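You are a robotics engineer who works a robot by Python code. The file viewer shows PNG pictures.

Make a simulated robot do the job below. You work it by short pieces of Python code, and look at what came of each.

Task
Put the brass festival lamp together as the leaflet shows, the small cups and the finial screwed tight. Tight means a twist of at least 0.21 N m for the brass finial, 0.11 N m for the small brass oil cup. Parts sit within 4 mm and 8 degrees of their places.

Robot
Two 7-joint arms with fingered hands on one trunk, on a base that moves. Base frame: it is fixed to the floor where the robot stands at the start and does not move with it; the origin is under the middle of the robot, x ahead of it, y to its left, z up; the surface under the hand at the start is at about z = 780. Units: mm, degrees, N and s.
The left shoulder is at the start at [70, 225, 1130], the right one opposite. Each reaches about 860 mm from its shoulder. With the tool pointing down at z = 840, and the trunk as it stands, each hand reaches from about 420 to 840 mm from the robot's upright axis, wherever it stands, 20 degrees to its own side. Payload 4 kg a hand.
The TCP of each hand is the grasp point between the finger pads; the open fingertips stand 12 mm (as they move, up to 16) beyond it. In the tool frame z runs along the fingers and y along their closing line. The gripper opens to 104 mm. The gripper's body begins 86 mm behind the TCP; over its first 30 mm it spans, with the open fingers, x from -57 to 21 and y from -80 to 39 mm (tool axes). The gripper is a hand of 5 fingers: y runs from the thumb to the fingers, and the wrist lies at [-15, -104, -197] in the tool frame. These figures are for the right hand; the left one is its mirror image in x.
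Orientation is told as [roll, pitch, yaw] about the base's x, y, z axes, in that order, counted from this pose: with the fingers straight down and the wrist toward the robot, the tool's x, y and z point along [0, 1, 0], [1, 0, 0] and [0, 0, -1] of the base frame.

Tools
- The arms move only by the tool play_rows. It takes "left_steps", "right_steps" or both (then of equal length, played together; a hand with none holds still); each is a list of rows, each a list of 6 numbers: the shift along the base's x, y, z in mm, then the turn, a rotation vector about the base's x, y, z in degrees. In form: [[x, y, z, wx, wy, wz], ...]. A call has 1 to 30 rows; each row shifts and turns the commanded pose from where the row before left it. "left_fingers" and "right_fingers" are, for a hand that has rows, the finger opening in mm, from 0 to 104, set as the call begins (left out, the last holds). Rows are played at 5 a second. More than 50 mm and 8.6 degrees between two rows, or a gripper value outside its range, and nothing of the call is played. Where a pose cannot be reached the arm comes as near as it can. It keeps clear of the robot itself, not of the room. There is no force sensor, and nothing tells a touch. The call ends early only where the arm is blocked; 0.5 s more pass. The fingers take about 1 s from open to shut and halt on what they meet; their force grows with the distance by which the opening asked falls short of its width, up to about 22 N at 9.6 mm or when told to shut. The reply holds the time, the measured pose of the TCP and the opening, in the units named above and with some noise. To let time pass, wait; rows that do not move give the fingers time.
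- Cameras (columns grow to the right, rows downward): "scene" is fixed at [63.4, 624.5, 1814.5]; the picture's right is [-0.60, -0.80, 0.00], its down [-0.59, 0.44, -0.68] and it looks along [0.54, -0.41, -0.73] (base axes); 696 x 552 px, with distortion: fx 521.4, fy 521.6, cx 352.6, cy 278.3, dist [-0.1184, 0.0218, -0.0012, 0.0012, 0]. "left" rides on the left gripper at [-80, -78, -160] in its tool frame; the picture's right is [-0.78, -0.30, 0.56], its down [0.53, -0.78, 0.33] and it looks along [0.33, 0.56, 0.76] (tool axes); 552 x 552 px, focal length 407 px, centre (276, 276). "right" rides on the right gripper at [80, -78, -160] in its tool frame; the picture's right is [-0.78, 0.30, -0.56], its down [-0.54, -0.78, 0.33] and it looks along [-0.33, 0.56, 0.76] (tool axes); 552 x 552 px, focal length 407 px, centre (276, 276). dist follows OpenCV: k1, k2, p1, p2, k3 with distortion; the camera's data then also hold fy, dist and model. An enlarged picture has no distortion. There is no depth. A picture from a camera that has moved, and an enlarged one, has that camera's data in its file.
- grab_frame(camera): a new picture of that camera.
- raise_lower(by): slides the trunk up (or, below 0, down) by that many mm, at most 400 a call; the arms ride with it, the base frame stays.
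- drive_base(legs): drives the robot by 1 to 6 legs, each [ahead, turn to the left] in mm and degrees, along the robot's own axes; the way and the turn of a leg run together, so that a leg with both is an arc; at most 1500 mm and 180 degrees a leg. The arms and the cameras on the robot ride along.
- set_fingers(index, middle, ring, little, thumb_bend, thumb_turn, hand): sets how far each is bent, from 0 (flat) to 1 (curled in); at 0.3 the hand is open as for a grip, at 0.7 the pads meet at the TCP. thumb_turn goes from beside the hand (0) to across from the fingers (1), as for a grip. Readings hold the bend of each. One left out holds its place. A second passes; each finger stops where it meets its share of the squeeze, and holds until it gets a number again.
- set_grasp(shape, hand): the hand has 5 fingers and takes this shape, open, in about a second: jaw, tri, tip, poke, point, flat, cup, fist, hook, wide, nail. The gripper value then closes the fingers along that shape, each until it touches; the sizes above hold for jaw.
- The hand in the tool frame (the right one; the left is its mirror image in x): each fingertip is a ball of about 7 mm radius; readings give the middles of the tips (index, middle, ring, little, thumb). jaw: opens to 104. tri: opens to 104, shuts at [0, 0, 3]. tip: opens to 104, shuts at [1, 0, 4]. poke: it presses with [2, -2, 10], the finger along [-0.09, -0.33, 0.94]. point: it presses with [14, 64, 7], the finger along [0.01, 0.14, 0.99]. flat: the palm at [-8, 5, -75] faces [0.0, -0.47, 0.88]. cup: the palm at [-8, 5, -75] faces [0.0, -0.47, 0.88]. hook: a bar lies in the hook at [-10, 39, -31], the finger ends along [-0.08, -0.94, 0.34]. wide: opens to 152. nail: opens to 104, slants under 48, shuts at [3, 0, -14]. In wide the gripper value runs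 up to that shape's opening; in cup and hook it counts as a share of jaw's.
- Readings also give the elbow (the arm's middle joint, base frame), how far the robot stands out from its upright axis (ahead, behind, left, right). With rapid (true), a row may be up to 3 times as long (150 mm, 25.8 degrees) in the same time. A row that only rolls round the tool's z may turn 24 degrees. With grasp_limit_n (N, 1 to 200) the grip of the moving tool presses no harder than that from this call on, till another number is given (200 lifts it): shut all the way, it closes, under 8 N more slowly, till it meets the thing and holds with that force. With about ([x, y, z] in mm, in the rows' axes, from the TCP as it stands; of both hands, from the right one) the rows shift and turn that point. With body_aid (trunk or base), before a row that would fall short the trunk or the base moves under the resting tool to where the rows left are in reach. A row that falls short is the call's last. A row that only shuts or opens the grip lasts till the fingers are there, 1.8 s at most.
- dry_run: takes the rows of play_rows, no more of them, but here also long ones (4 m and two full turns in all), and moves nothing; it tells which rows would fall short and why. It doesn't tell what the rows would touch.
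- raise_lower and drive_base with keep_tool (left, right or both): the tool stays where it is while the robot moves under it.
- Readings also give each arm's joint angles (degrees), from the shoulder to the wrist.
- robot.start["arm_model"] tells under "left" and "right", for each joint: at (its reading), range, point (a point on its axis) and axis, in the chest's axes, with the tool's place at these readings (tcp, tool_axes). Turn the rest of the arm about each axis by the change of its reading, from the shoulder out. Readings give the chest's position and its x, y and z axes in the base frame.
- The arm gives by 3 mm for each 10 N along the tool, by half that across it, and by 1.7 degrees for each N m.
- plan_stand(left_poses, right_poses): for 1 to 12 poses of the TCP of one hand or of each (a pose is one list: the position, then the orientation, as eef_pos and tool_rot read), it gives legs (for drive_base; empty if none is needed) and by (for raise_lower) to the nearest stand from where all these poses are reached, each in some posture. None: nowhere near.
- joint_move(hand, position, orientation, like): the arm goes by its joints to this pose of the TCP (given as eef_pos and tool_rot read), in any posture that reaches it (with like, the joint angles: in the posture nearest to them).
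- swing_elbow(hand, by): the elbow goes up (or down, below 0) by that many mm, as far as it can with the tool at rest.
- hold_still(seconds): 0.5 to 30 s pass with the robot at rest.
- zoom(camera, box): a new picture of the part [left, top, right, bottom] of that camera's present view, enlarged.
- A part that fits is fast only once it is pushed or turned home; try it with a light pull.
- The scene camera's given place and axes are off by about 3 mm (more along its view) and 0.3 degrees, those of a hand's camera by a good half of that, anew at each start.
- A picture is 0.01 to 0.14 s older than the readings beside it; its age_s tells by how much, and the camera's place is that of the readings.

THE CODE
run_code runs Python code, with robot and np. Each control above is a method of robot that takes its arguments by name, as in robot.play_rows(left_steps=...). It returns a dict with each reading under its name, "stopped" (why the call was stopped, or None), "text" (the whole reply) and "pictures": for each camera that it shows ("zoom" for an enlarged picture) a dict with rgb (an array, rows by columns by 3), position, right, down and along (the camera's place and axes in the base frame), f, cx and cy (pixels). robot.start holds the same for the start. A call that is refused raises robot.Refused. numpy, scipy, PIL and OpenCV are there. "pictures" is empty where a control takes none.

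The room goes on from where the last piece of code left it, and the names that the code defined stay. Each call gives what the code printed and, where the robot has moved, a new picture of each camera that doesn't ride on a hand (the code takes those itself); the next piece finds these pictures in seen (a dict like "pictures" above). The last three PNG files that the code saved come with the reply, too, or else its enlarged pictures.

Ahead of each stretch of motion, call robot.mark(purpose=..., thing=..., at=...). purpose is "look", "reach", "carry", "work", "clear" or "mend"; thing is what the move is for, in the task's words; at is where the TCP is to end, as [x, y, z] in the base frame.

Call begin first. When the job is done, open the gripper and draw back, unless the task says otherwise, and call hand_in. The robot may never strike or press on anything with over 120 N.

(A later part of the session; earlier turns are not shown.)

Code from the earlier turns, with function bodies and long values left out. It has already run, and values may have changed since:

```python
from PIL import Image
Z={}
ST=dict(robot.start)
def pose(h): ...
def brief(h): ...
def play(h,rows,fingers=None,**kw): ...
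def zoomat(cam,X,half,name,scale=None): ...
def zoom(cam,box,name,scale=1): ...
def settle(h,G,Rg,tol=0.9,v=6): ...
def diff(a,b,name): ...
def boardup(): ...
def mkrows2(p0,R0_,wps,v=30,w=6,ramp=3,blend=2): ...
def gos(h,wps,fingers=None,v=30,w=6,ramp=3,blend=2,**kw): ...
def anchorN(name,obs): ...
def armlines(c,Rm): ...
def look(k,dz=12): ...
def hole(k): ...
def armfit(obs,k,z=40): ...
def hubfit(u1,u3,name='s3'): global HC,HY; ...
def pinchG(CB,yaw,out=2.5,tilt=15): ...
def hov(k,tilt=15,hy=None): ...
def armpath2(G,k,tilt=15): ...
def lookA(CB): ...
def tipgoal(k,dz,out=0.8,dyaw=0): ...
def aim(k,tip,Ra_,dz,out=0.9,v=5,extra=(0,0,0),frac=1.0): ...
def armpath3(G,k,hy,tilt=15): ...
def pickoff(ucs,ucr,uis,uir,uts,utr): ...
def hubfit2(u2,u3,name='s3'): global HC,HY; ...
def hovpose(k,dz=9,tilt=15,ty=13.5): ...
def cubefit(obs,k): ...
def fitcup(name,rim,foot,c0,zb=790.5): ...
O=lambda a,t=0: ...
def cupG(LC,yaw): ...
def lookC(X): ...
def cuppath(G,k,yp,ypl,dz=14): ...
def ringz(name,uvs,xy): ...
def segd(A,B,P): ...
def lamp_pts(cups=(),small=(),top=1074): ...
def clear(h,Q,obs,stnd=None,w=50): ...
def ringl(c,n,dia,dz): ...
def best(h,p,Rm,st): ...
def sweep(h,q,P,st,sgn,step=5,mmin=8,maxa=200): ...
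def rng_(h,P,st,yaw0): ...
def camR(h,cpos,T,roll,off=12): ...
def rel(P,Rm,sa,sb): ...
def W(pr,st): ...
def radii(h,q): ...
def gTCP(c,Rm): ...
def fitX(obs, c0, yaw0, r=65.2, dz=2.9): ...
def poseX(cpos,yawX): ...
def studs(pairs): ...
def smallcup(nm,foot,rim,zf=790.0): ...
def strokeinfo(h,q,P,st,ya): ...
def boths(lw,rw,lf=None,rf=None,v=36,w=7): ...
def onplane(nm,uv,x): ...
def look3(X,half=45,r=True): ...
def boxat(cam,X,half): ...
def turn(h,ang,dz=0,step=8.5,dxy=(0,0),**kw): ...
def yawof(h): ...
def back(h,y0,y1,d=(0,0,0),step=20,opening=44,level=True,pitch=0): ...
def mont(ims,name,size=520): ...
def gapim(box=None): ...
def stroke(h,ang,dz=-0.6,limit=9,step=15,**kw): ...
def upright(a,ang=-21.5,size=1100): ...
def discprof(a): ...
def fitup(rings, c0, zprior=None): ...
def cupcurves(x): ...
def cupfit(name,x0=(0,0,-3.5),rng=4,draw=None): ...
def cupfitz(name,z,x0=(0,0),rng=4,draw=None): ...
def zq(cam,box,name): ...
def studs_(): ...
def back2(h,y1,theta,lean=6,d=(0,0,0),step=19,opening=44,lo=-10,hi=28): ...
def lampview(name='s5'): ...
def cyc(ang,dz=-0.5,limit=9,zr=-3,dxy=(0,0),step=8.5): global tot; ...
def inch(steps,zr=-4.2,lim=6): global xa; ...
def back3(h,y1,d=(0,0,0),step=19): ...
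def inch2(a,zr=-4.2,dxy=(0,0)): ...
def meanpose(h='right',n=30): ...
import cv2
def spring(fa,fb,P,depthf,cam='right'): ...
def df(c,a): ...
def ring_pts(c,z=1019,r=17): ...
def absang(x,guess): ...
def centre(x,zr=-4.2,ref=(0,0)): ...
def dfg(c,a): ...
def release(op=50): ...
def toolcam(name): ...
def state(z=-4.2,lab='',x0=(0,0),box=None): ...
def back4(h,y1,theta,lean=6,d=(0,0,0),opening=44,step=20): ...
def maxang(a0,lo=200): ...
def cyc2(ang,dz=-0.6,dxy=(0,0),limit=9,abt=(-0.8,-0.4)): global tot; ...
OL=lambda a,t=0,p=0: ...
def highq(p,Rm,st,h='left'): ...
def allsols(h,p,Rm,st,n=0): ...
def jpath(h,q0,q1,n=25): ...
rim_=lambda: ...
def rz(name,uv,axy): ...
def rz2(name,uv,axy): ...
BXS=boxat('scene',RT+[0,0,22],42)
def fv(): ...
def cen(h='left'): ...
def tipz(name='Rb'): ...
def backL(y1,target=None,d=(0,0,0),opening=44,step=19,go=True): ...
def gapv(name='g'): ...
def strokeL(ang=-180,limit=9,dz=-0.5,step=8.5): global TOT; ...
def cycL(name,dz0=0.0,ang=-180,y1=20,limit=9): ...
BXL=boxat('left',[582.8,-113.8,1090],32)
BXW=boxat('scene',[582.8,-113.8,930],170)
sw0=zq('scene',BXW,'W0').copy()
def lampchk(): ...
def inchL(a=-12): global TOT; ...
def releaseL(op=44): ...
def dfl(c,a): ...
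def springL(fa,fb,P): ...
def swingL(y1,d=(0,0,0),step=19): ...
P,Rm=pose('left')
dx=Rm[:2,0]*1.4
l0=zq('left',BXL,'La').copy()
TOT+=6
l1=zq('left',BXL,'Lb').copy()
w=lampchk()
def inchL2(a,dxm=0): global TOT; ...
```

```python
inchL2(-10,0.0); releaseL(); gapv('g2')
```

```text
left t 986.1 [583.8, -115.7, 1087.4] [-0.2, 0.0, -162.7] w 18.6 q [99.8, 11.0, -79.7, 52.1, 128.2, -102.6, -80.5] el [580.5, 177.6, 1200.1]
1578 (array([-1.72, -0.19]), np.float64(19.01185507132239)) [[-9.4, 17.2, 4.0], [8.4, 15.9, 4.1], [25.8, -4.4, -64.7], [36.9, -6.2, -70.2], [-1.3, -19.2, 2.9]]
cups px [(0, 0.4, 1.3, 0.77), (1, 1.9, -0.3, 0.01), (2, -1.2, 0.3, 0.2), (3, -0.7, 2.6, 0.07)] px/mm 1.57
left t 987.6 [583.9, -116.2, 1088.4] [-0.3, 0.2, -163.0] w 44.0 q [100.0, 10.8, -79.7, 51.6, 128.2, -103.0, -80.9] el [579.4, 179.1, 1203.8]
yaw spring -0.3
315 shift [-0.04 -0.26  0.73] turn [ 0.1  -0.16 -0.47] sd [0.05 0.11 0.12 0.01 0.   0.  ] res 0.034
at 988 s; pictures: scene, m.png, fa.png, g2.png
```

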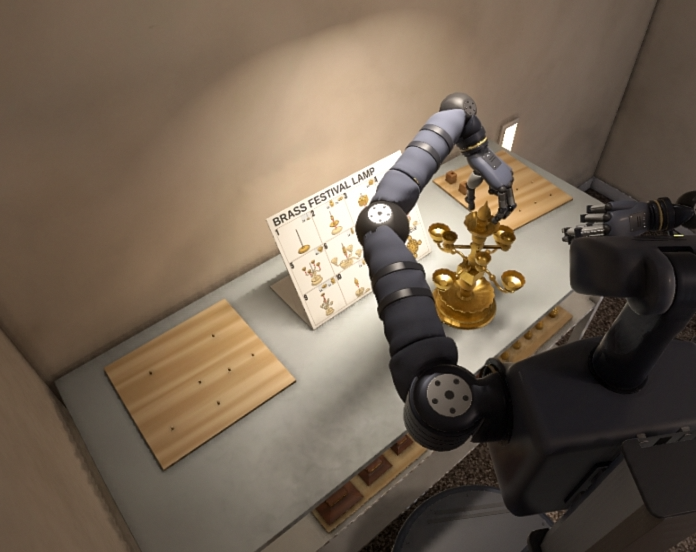

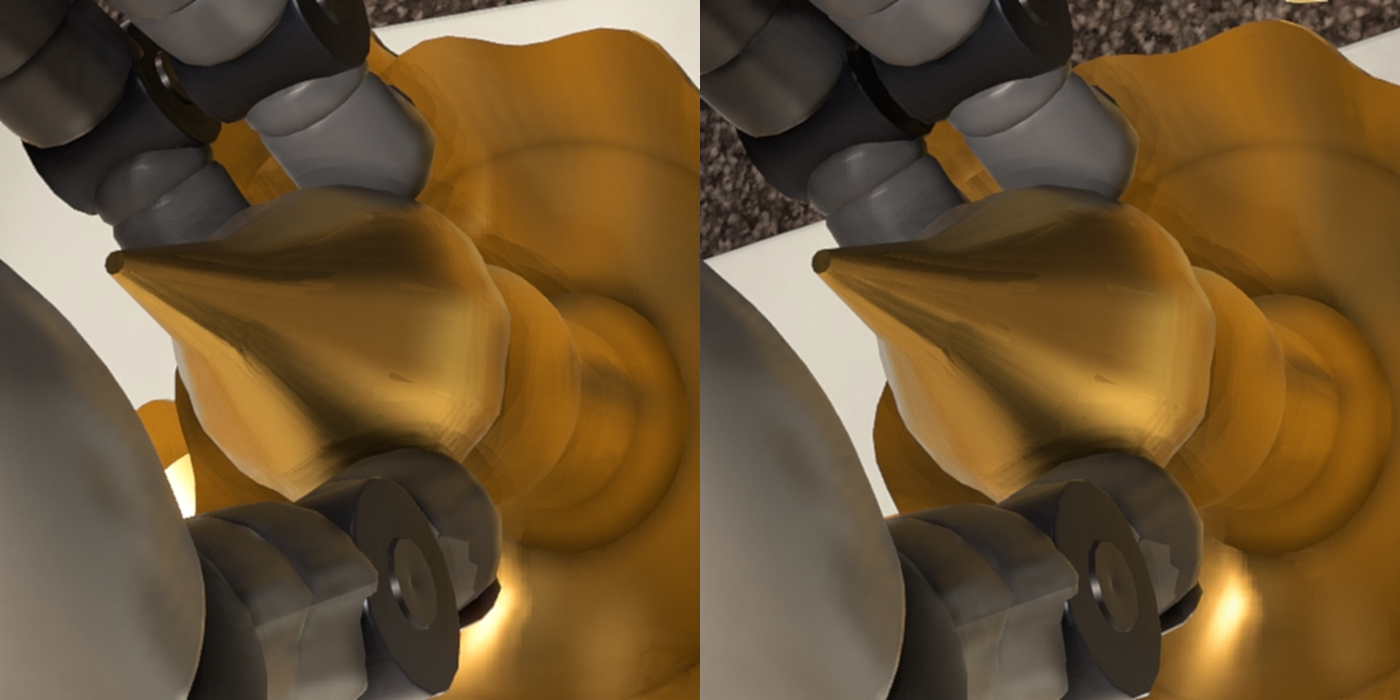

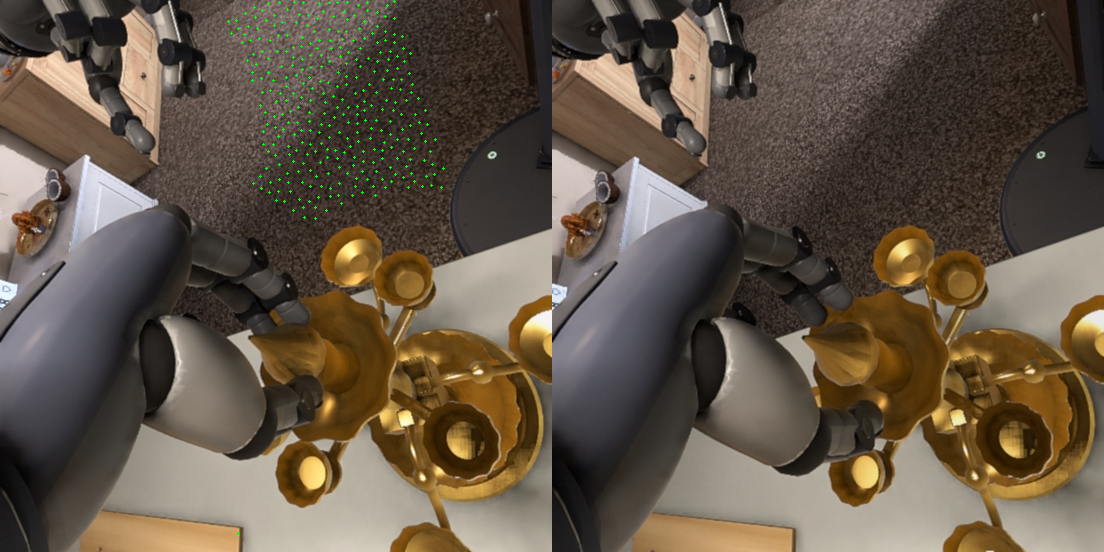

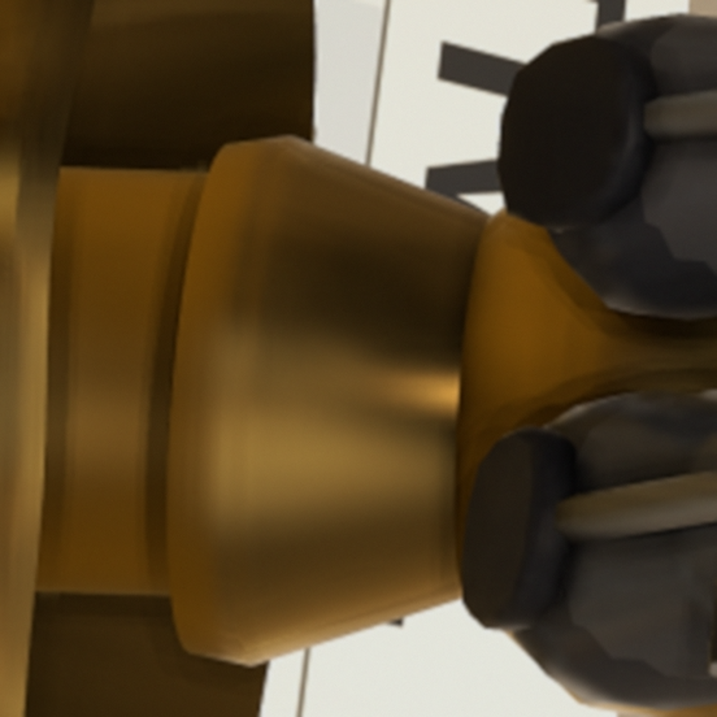

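```python
swingL(-118,d=(-0.3,0.5,0.0))
play('left',[[0]*6]*3,fingers=0,grasp_limit_n=22); c,r=cen(); print(ST['left_width'],c,r,ST['left_fingertips'],ST['left_eef_pos'],ST['left_tool_rot'])
inchL2(-18,1.5); Image.fromarray(np.hstack([sw0,Z['W1']['rgb']])).save('w.png')
```

```text
left t 988.9 [585.4, -115.0, 1089.3] [-0.3, -0.1, -117.8] w 44.0 q [103.8, 26.9, -85.8, 79.3, 121.1, -71.4, -34.3] el [598.7, 269.3, 1219.2]
18.4 [-2.98 -0.82] 19.253283914575476 [[-8.9, 17.5, 4.4], [7.7, 15.2, 3.9], [25.2, -7.7, -61.0], [36.1, -6.6, -67.7], [-0.4, -19.9, 3.1]] [585.7, -115.7, 1088.5] [-0.4, -0.2, -117.9]
left t 992.3 [587.1, -116.1, 1087.7] [0.0, 0.1, -135.5] w 17.9 q [101.7, 21.5, -83.0, 68.9, 126.6, -82.7, -54.2] el [596.9, 240.8, 1207.4]
1596 (array([-3.43, -0.06]), np.float64(19.070896599329537)) [[-8.6, 18.3, 5.6], [7.6, 15.5, 3.6], [24.4, -4.1, -66.1], [37.1, -6.2, -71.3], [-2.4, -19.1, 3.1]]
cups px [(0, 2.0, -0.9, 0.06), (1, 14.6, 0.3, -0.07), (2, -3.9, -10.1, 0.03), (3, 6.0, 6.2, -0.01)] px/mm 1.57
at 992 s; pictures: scene, m.png, w.png
```

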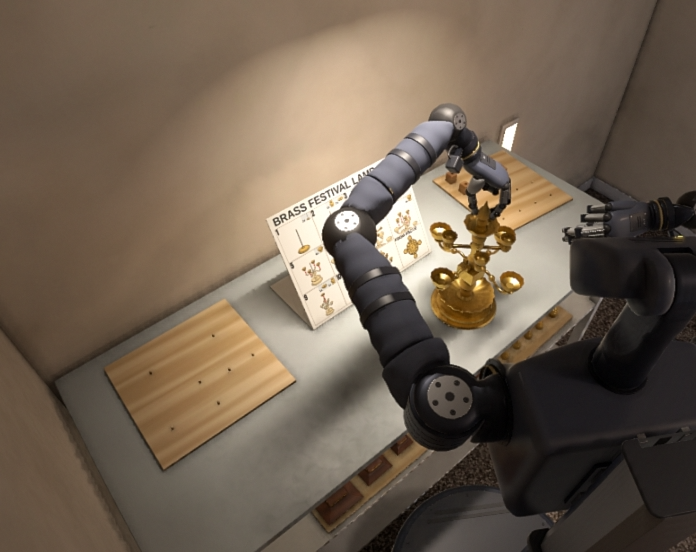

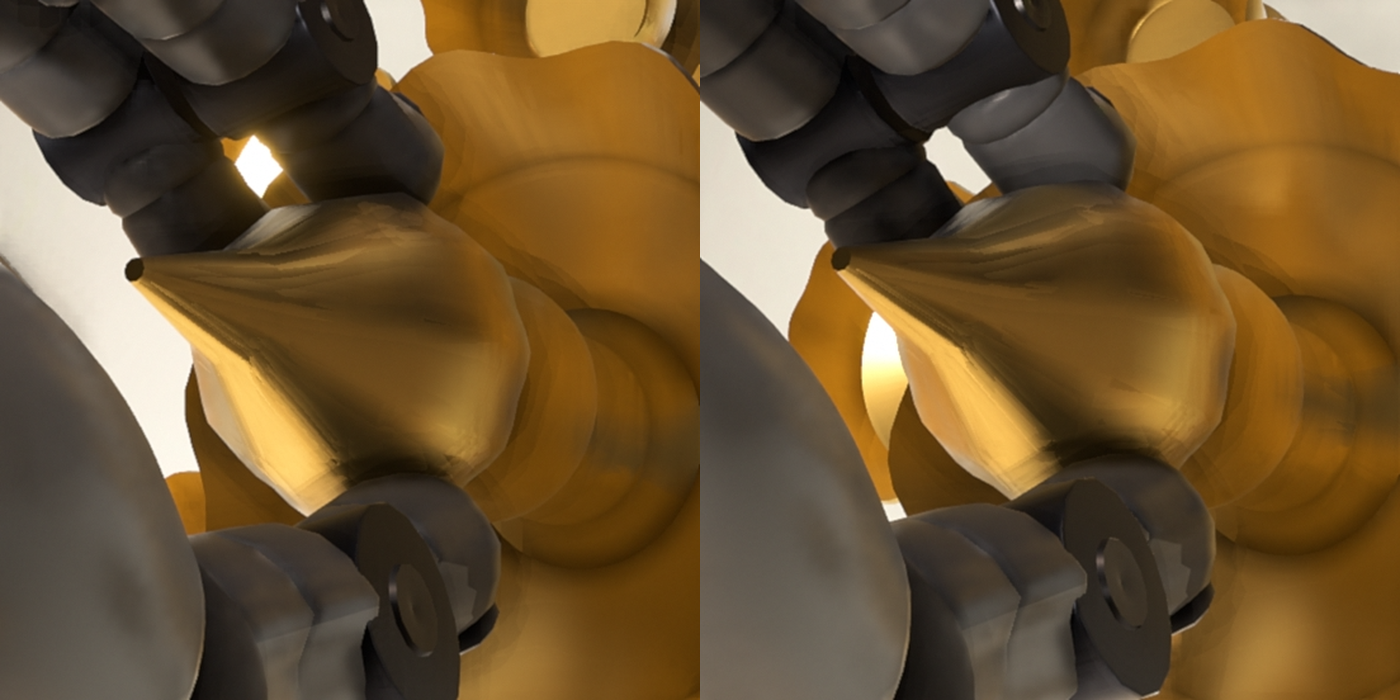

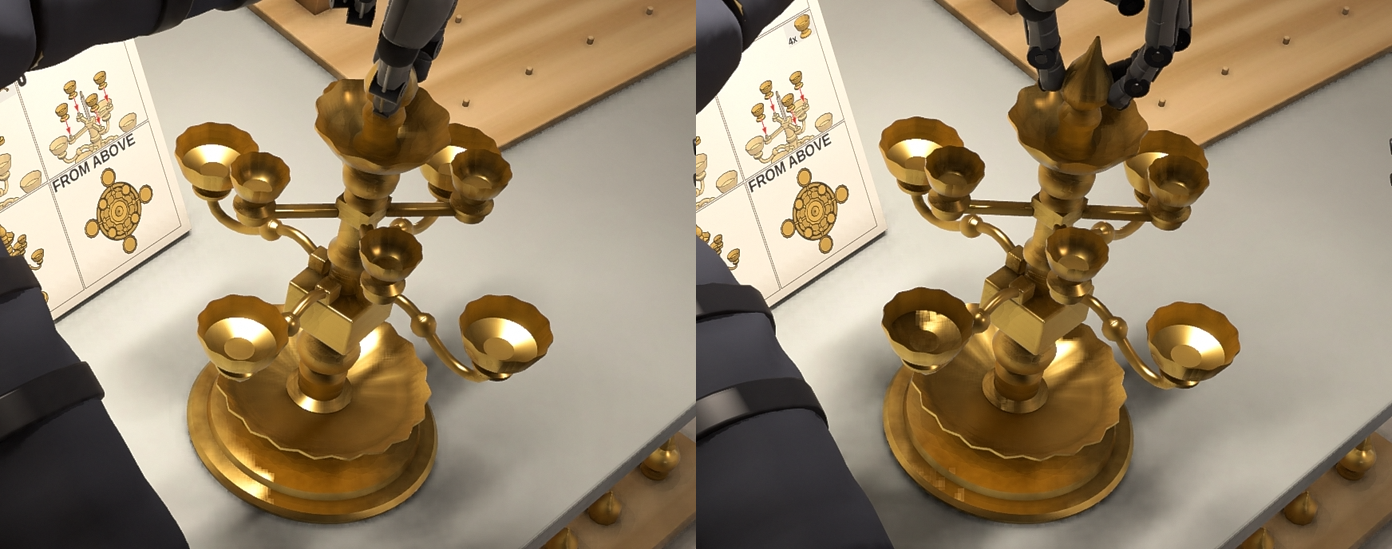

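```python
releaseL(); zoom('left',BXL,'Lc',1.27); zoom('scene',BXW,'W2',1.4)
```

```text
left t 993.9 [586.7, -115.5, 1088.6] [0.0, 0.1, -135.8] w 44.5 q [101.7, 21.5, -83.0, 68.8, 126.7, -83.0, -54.5] el [596.9, 240.8, 1207.4]
yaw spring -0.3
392 shift [0.52 1.02 0.88] turn [-0.03 -0.04 -0.16] sd [0.03 0.03 0.02 0.   0.   0.  ] res 0.017
at 994 s; pictures: scene, fa.png, Lc.png, W2.png
```

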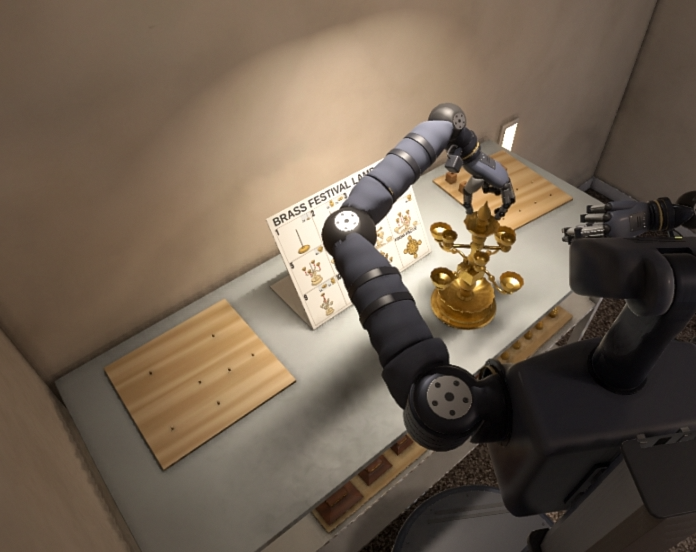

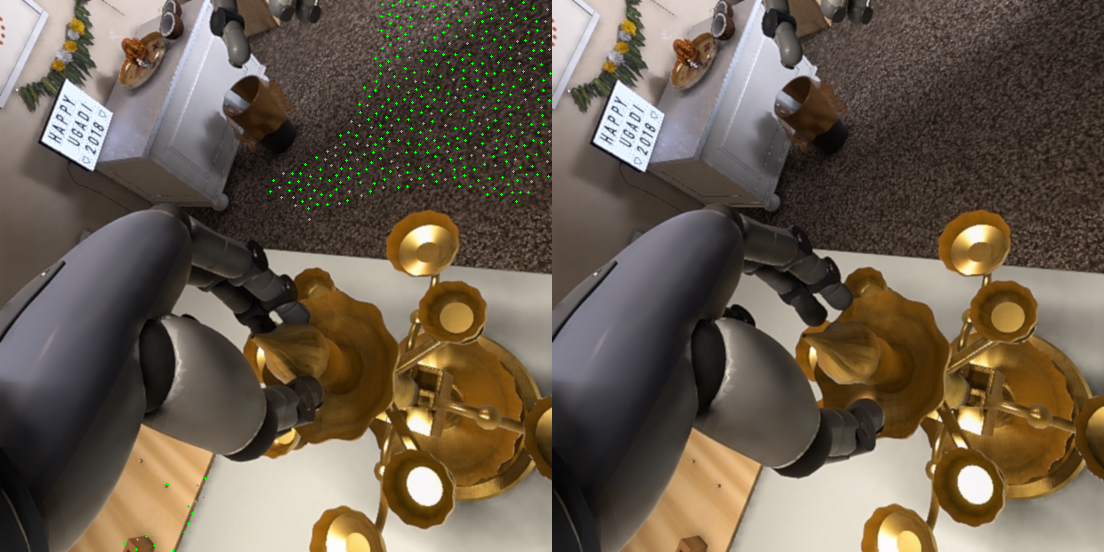

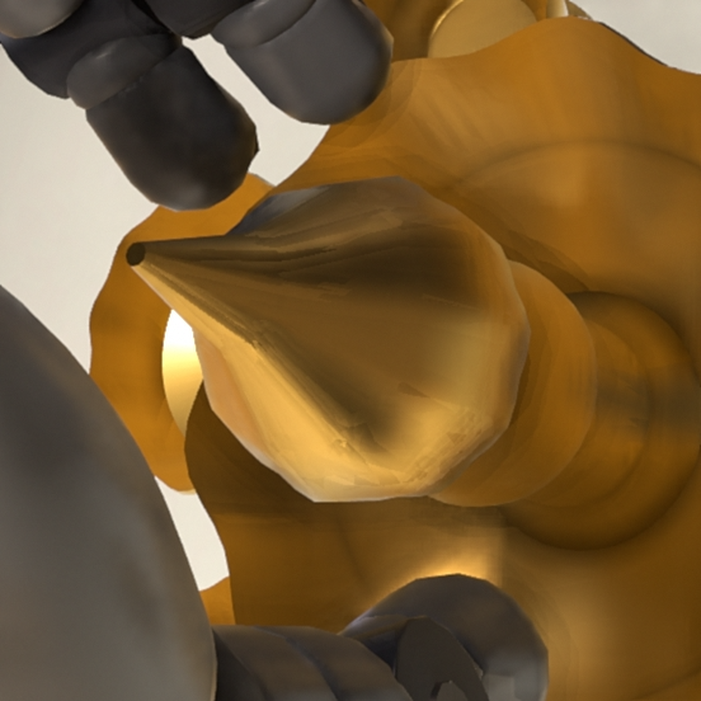

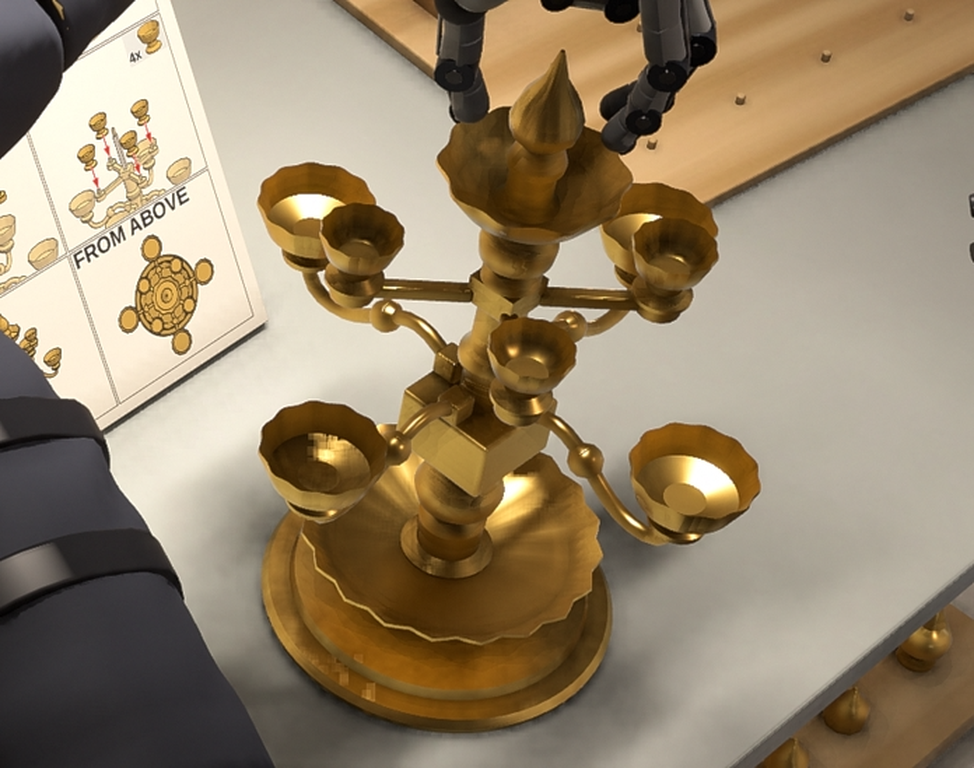

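```python
P,Rm=pose('left'); d=-3.0*Rm[:,0]; d[2]=0.8
swingL(-91,d=d)
zoom('left',BXL,'Lc',1.27)
sw0=zq('scene',BXW,'W0').copy()
print(Rm[:,0])
```

```text
left t 995.1 [583.8, -114.3, 1089.1] [-0.3, 0.0, -91.3] w 44.6 q [111.8, 31.1, -94.9, 91.9, 109.1, -58.8, 0.4] el [592.7, 300.9, 1248.6]
[ 0.7  -0.72 -0.  ]
at 995 s; pictures: scene, Lc.png
```

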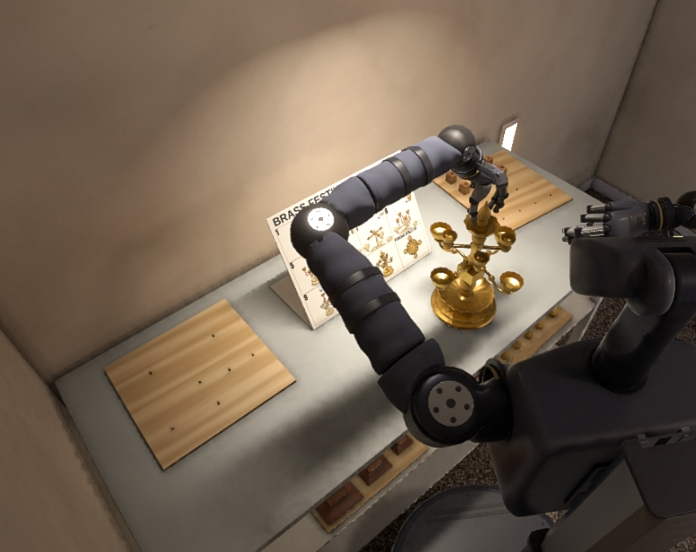

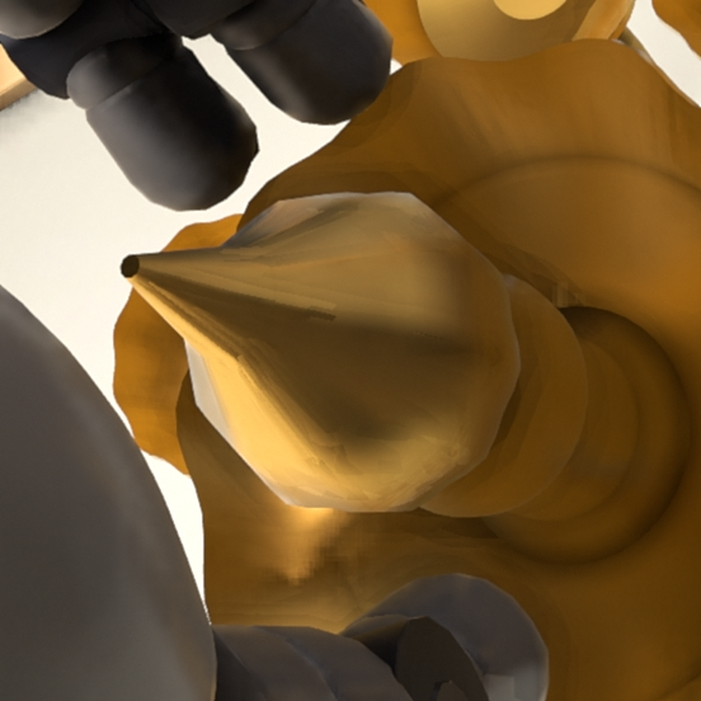

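```python
P,Rm=pose('left'); d=-1.1*Rm[:,0]
play('left',[[float(d[0]),float(d[1]),0,0,0,0]]+[[0]*6]*2,fingers=0,grasp_limit_n=22); c,r=cen(); print(ST['left_width'],c,r,ST['left_fingertips'],ST['left_eef_pos'],ST['left_tool_rot'])
l0=zq('left',BXL,'La').copy()
dx=Rm[:2,0]*0.9
rows=[[0,0,-1.2,0,0,-1.0],[0,0,-1.3,0,0,-2.0],[dx[0]*.3,dx[1]*.3,-0.7,0,0,-3.0],[dx[0]*.3,dx[1]*.3,0,0,0,-3.0],[dx[0]*.3,dx[1]*.3,0,0,0,-3.0],[dx[0]*.1,dx[1]*.1,0,0,0,-2.0]]
play('left',[[float(x) for x in r_] for r_ in rows]); brief('left'); TOT+=14
l1=zq('left',BXL,'Lb').copy(); print(TOT,cen(),ST['left_fingertips']); w=lampchk(); mont([l0,l1],'m',700); Image.fromarray(np.hstack([sw0,w])).save('w.png')
```

```text
27.0 [1.07 0.5 ] 21.953225007169188 [[-9.4, 19.8, 4.0], [7.8, 21.4, 3.4], [24.4, -7.2, -56.1], [36.4, -8.1, -62.7], [-0.4, -21.4, 2.2]] [582.4, -113.2, 1089.2] [-0.4, 0.2, -91.5]
left t 998.0 [583.6, -113.2, 1089.3] [0.0, 0.2, -104.8] w 22.7 q [107.3, 29.7, -89.8, 86.4, 115.3, -64.4, -17.8] el [596.5, 286.4, 1229.5]
1610 (array([0.43, 1.59]), np.float64(19.18030543996585)) [[-9.5, 18.0, 3.9], [8.7, 18.9, 3.3], [24.9, -5.2, -64.6], [36.6, -5.3, -69.8], [-1.4, -17.5, 2.4]]
cups px [(0, 0.3, 1.1, 0.61), (1, 0.9, -1.2, 0.72), (2, -0.6, -1.1, 0.47), (3, -1.2, 1.5, 0.83)] px/mm 1.57
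at 998 s; pictures: scene, m.png, w.png
```

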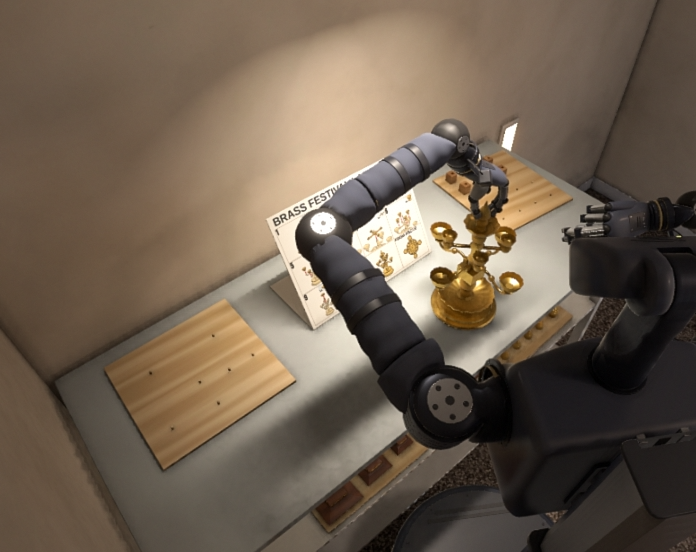

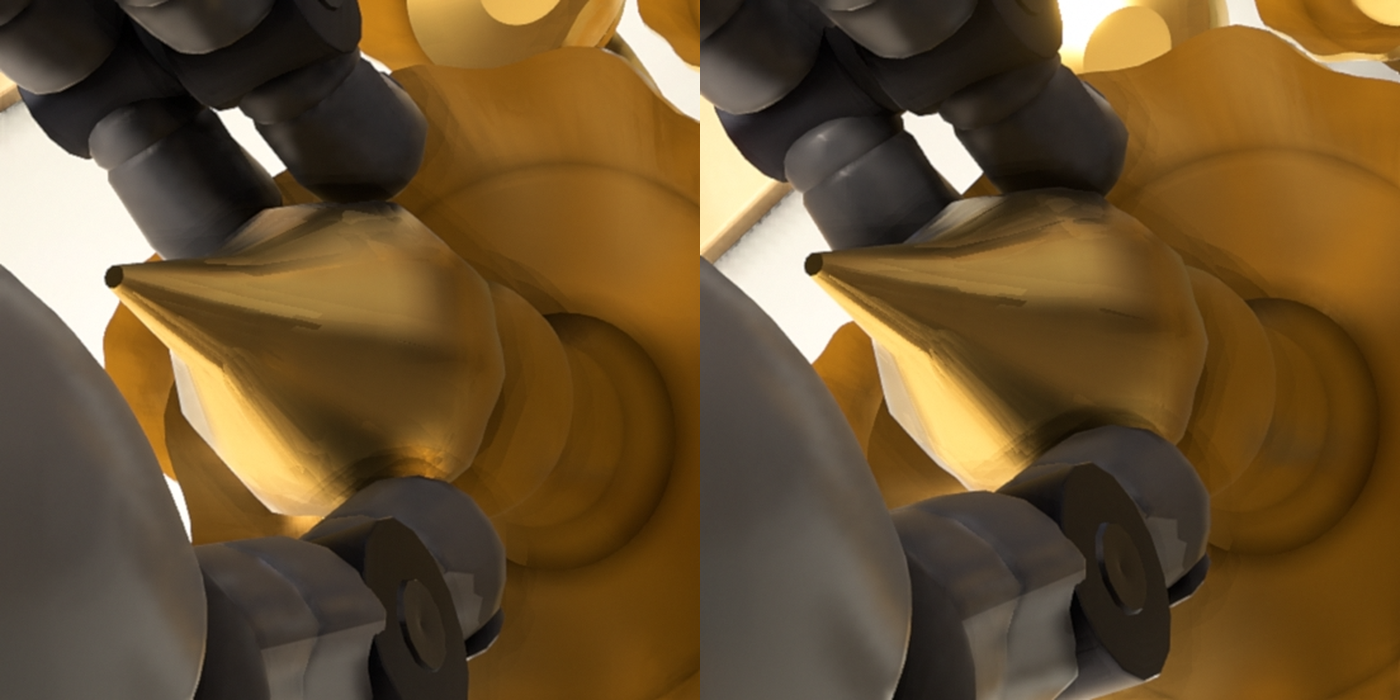

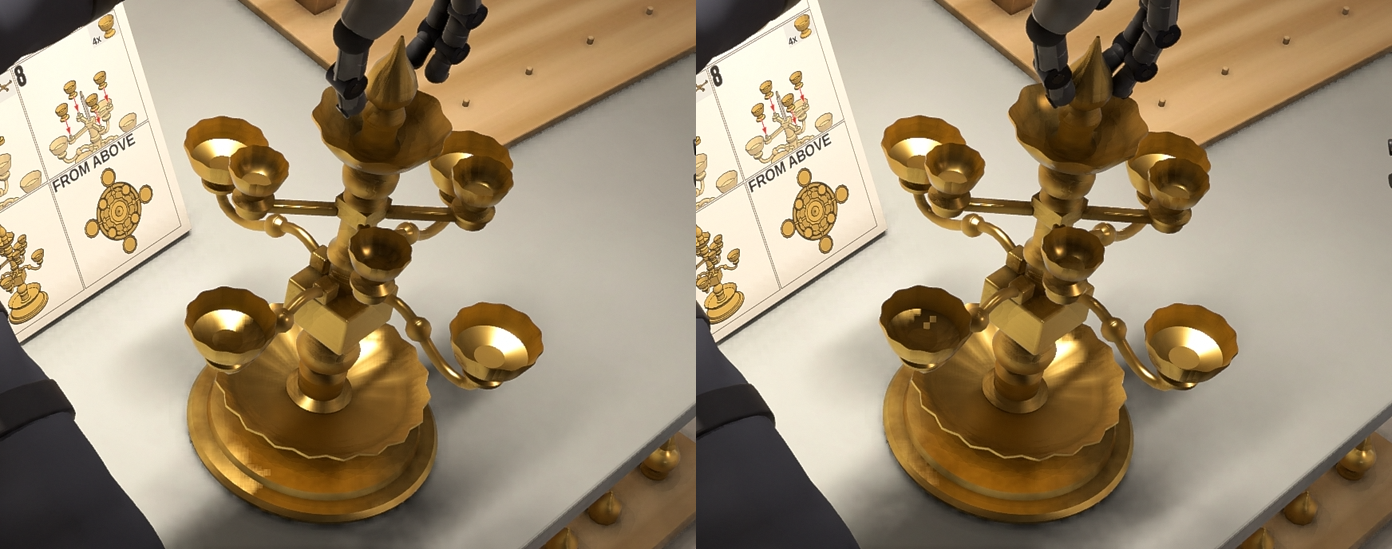

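```python
inchL2(-10,0.2); Image.fromarray(np.hstack([sw0,Z['W1']['rgb']])).save('w.png')
```

```text
left t 999.5 [583.5, -112.8, 1089.4] [-0.1, 0.0, -115.1] w 22.9 q [104.8, 28.0, -87.4, 81.5, 120.3, -69.1, -31.1] el [600.3, 275.1, 1220.9]
1620 (array([0.39, 2.44]), np.float64(18.43892507157312)) [[-9.5, 18.0, 3.9], [8.7, 18.9, 3.3], [25.1, -4.2, -65.3], [37.7, -4.5, -70.0], [0.4, -16.0, 1.7]]
cups px [(0, -0.1, 1.4, 0.09), (1, -1.6, -2.7, 0.11), (2, -1.1, -1.8, 0.12), (3, -1.1, 2.3, -0.02)] px/mm 1.57
at 999 s; pictures: scene, m.png, w.png
```

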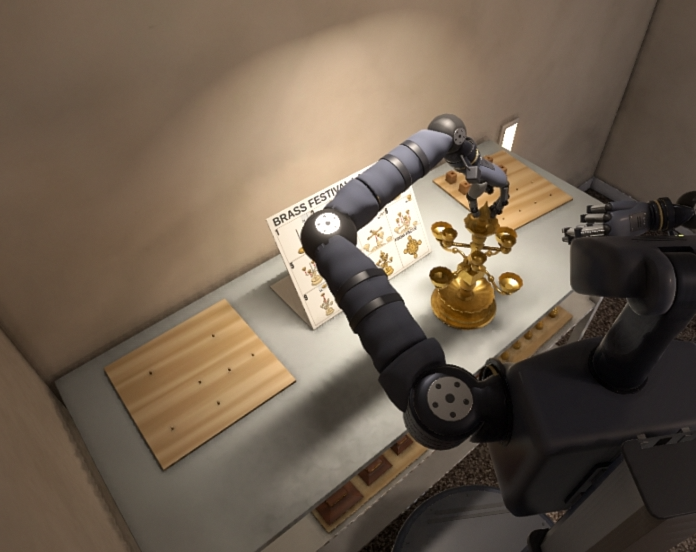

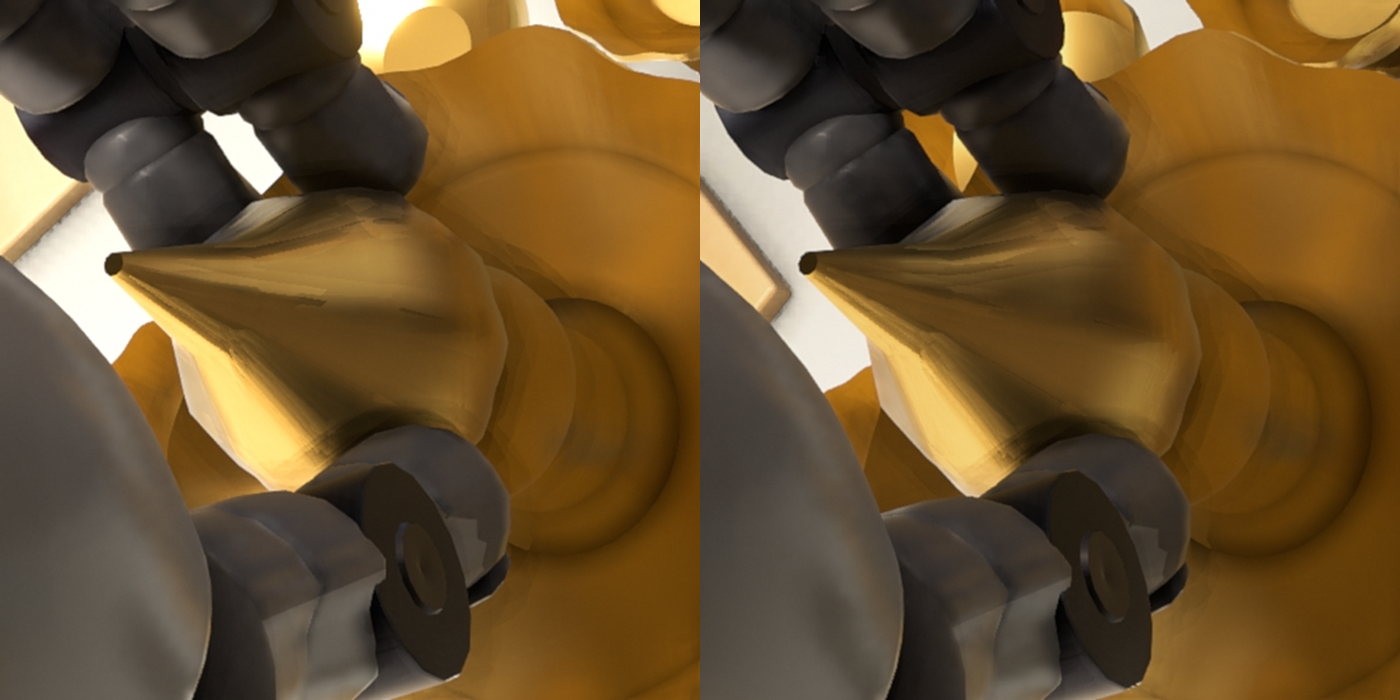

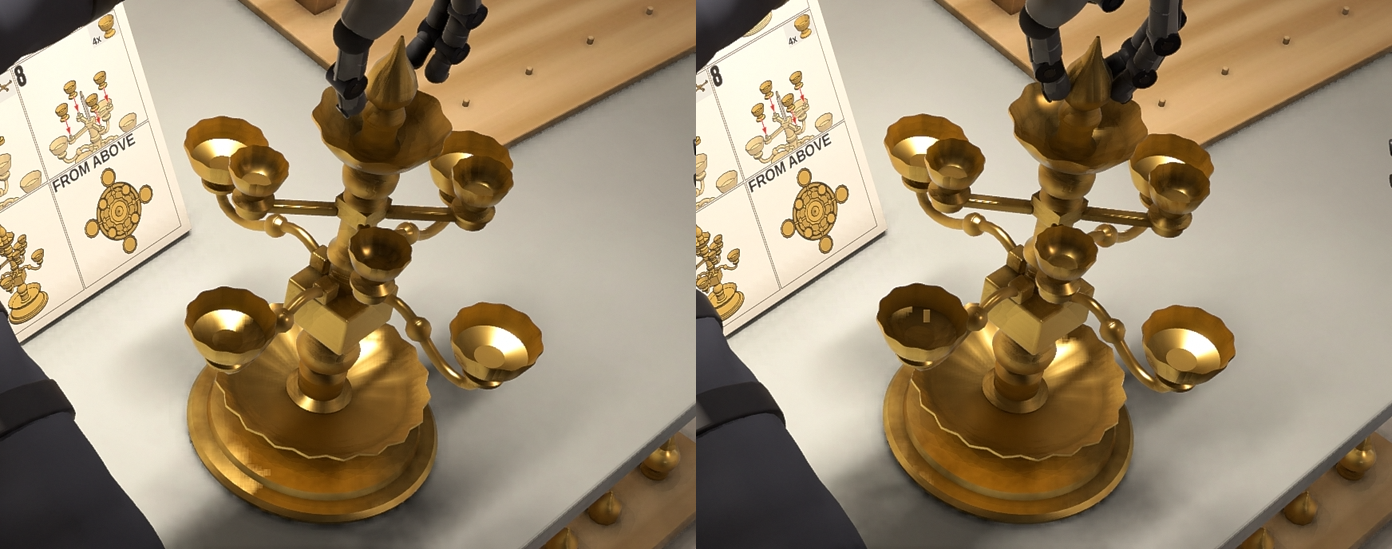

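```python
a=sw0; b=Z['W1']['rgb']
im=np.zeros_like(a); ga=cv2.cvtColor(a,cv2.COLOR_RGB2GRAY); gb=cv2.cvtColor(b,cv2.COLOR_RGB2GRAY); im[...,0]=ga; im[...,1]=gb; im[...,2]=gb
Image.fromarray(im[20:540,160:570]).resize((984,1248),Image.LANCZOS).save('df.png')
gapv('g2'); zoom('right',boxat('right',[582.8,-113.8,1040],60),'Rb2',1.7)
```

```text
at 999 s; pictures: df.png, g2.png, Rb2.png
```

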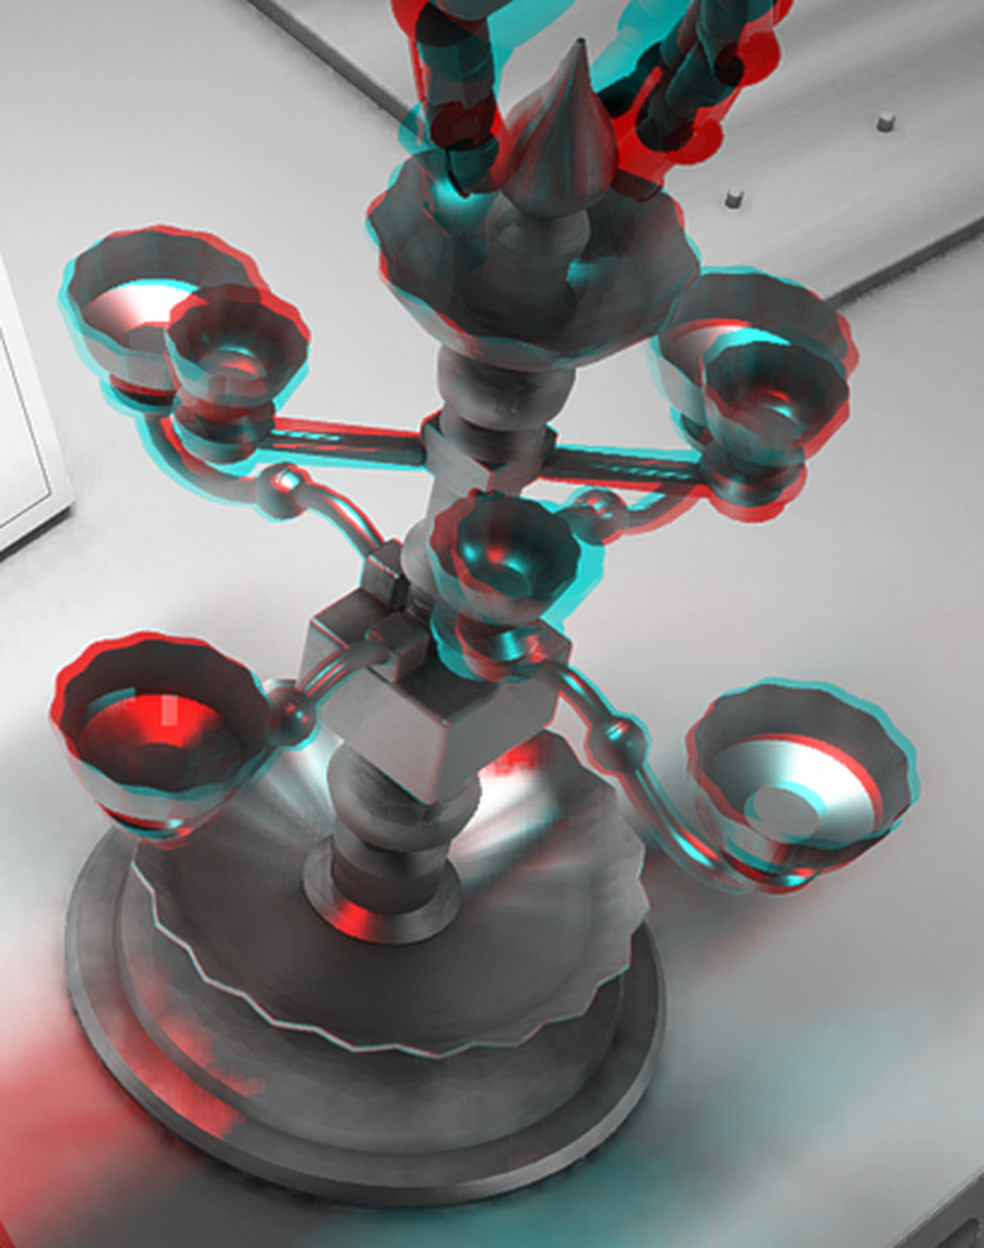

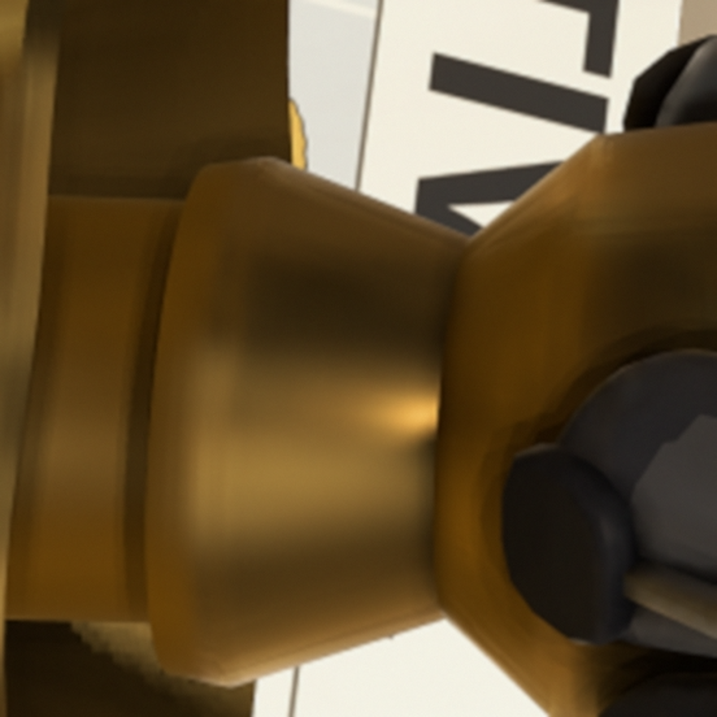

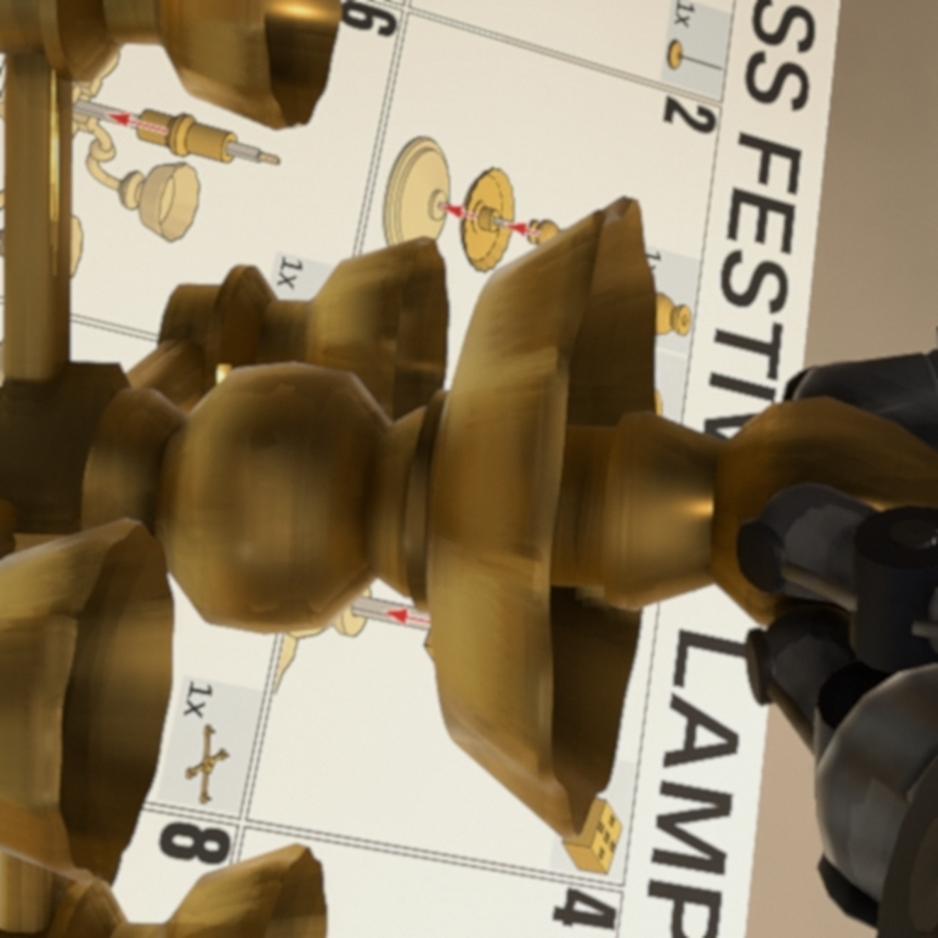

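```python
releaseL(); zoom('left',BXL,'Lc',1.27); gapv('g2')
```

```text
left t 1001.0 [584.1, -113.4, 1086.8] [-0.2, -0.1, -115.2] w 44.7 q [104.6, 28.0, -87.4, 81.5, 120.3, -69.0, -31.3] el [599.7, 275.7, 1223.5]
yaw spring -0.1
250 shift [ 0.66 -1.02 -1.25] turn [ 0.04  0.05 -0.13] sd [0.02 0.04 0.03 0.   0.   0.  ] res 0.016
at 1001 s; pictures: scene, fa.png, Lc.png, g2.png
```

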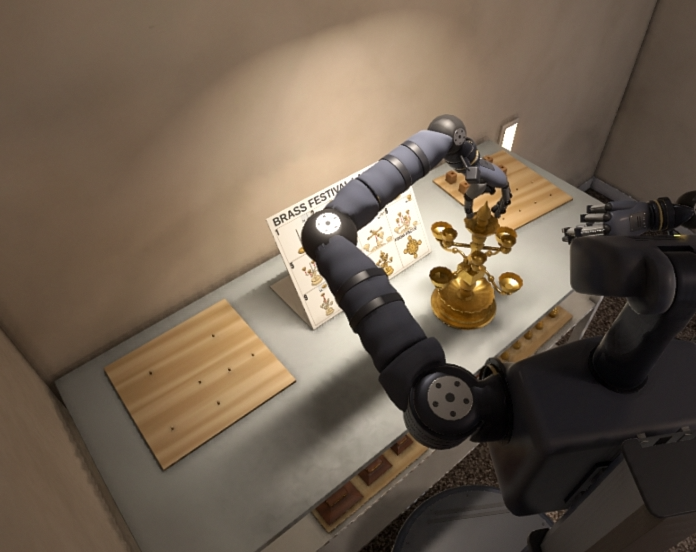

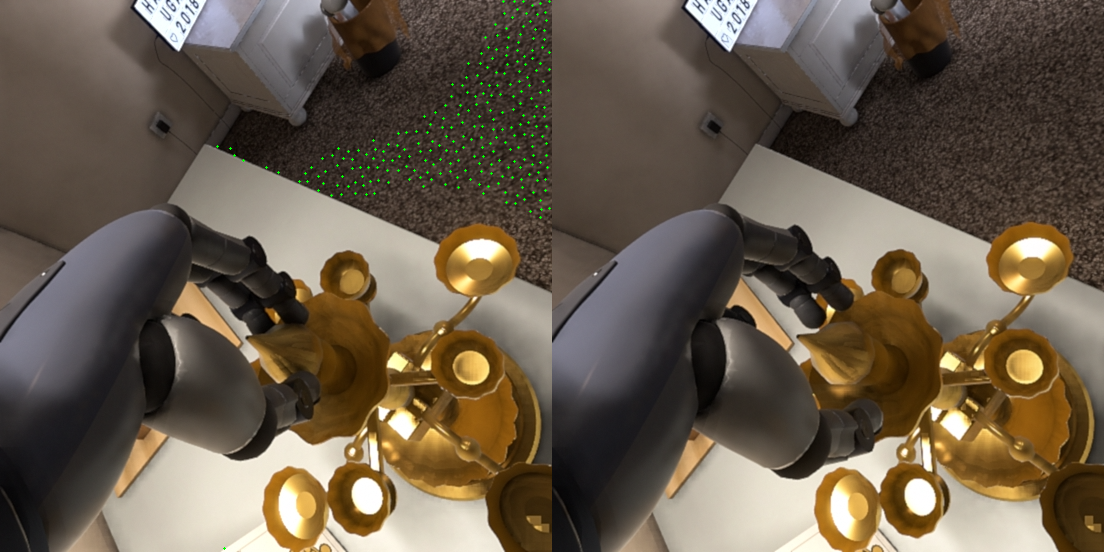

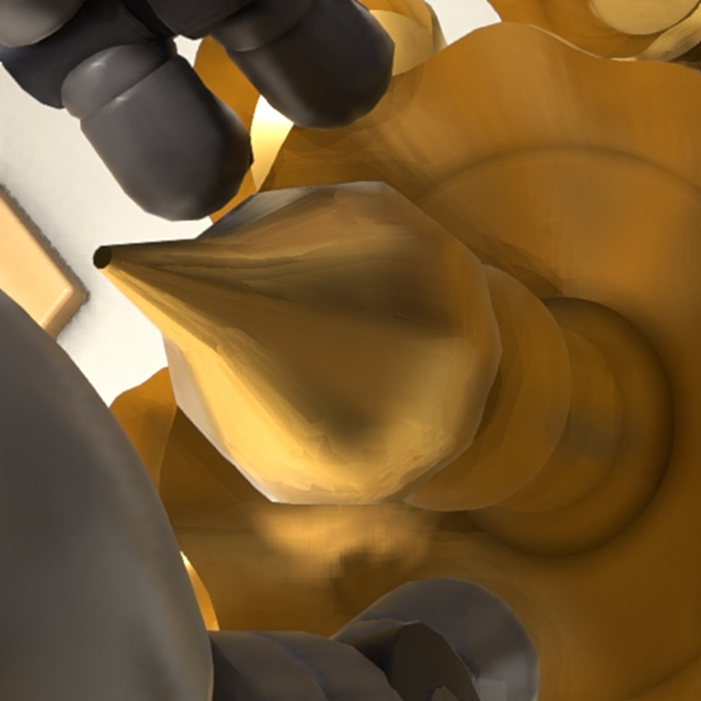

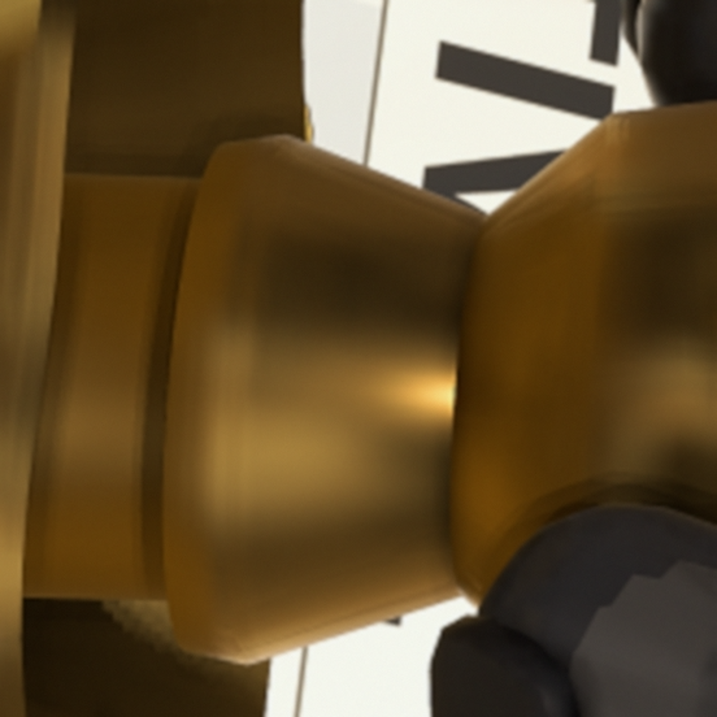

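```python
s5_old=Z['s5']['rgb'].copy(); Rb_old=Z['Rb']['rgb'].copy()
zoom('right',boxat('right',[582.8,-113.8,1050],50),'Rb2',1.7)
zoomat('right',[582.8,-113.8,985],60,'Rb3',1.7)
zoom('scene',BXS,'s6',1.3)
```

```text
at 1001 s; pictures: Rb2.png, Rb3.png, s6.png
```

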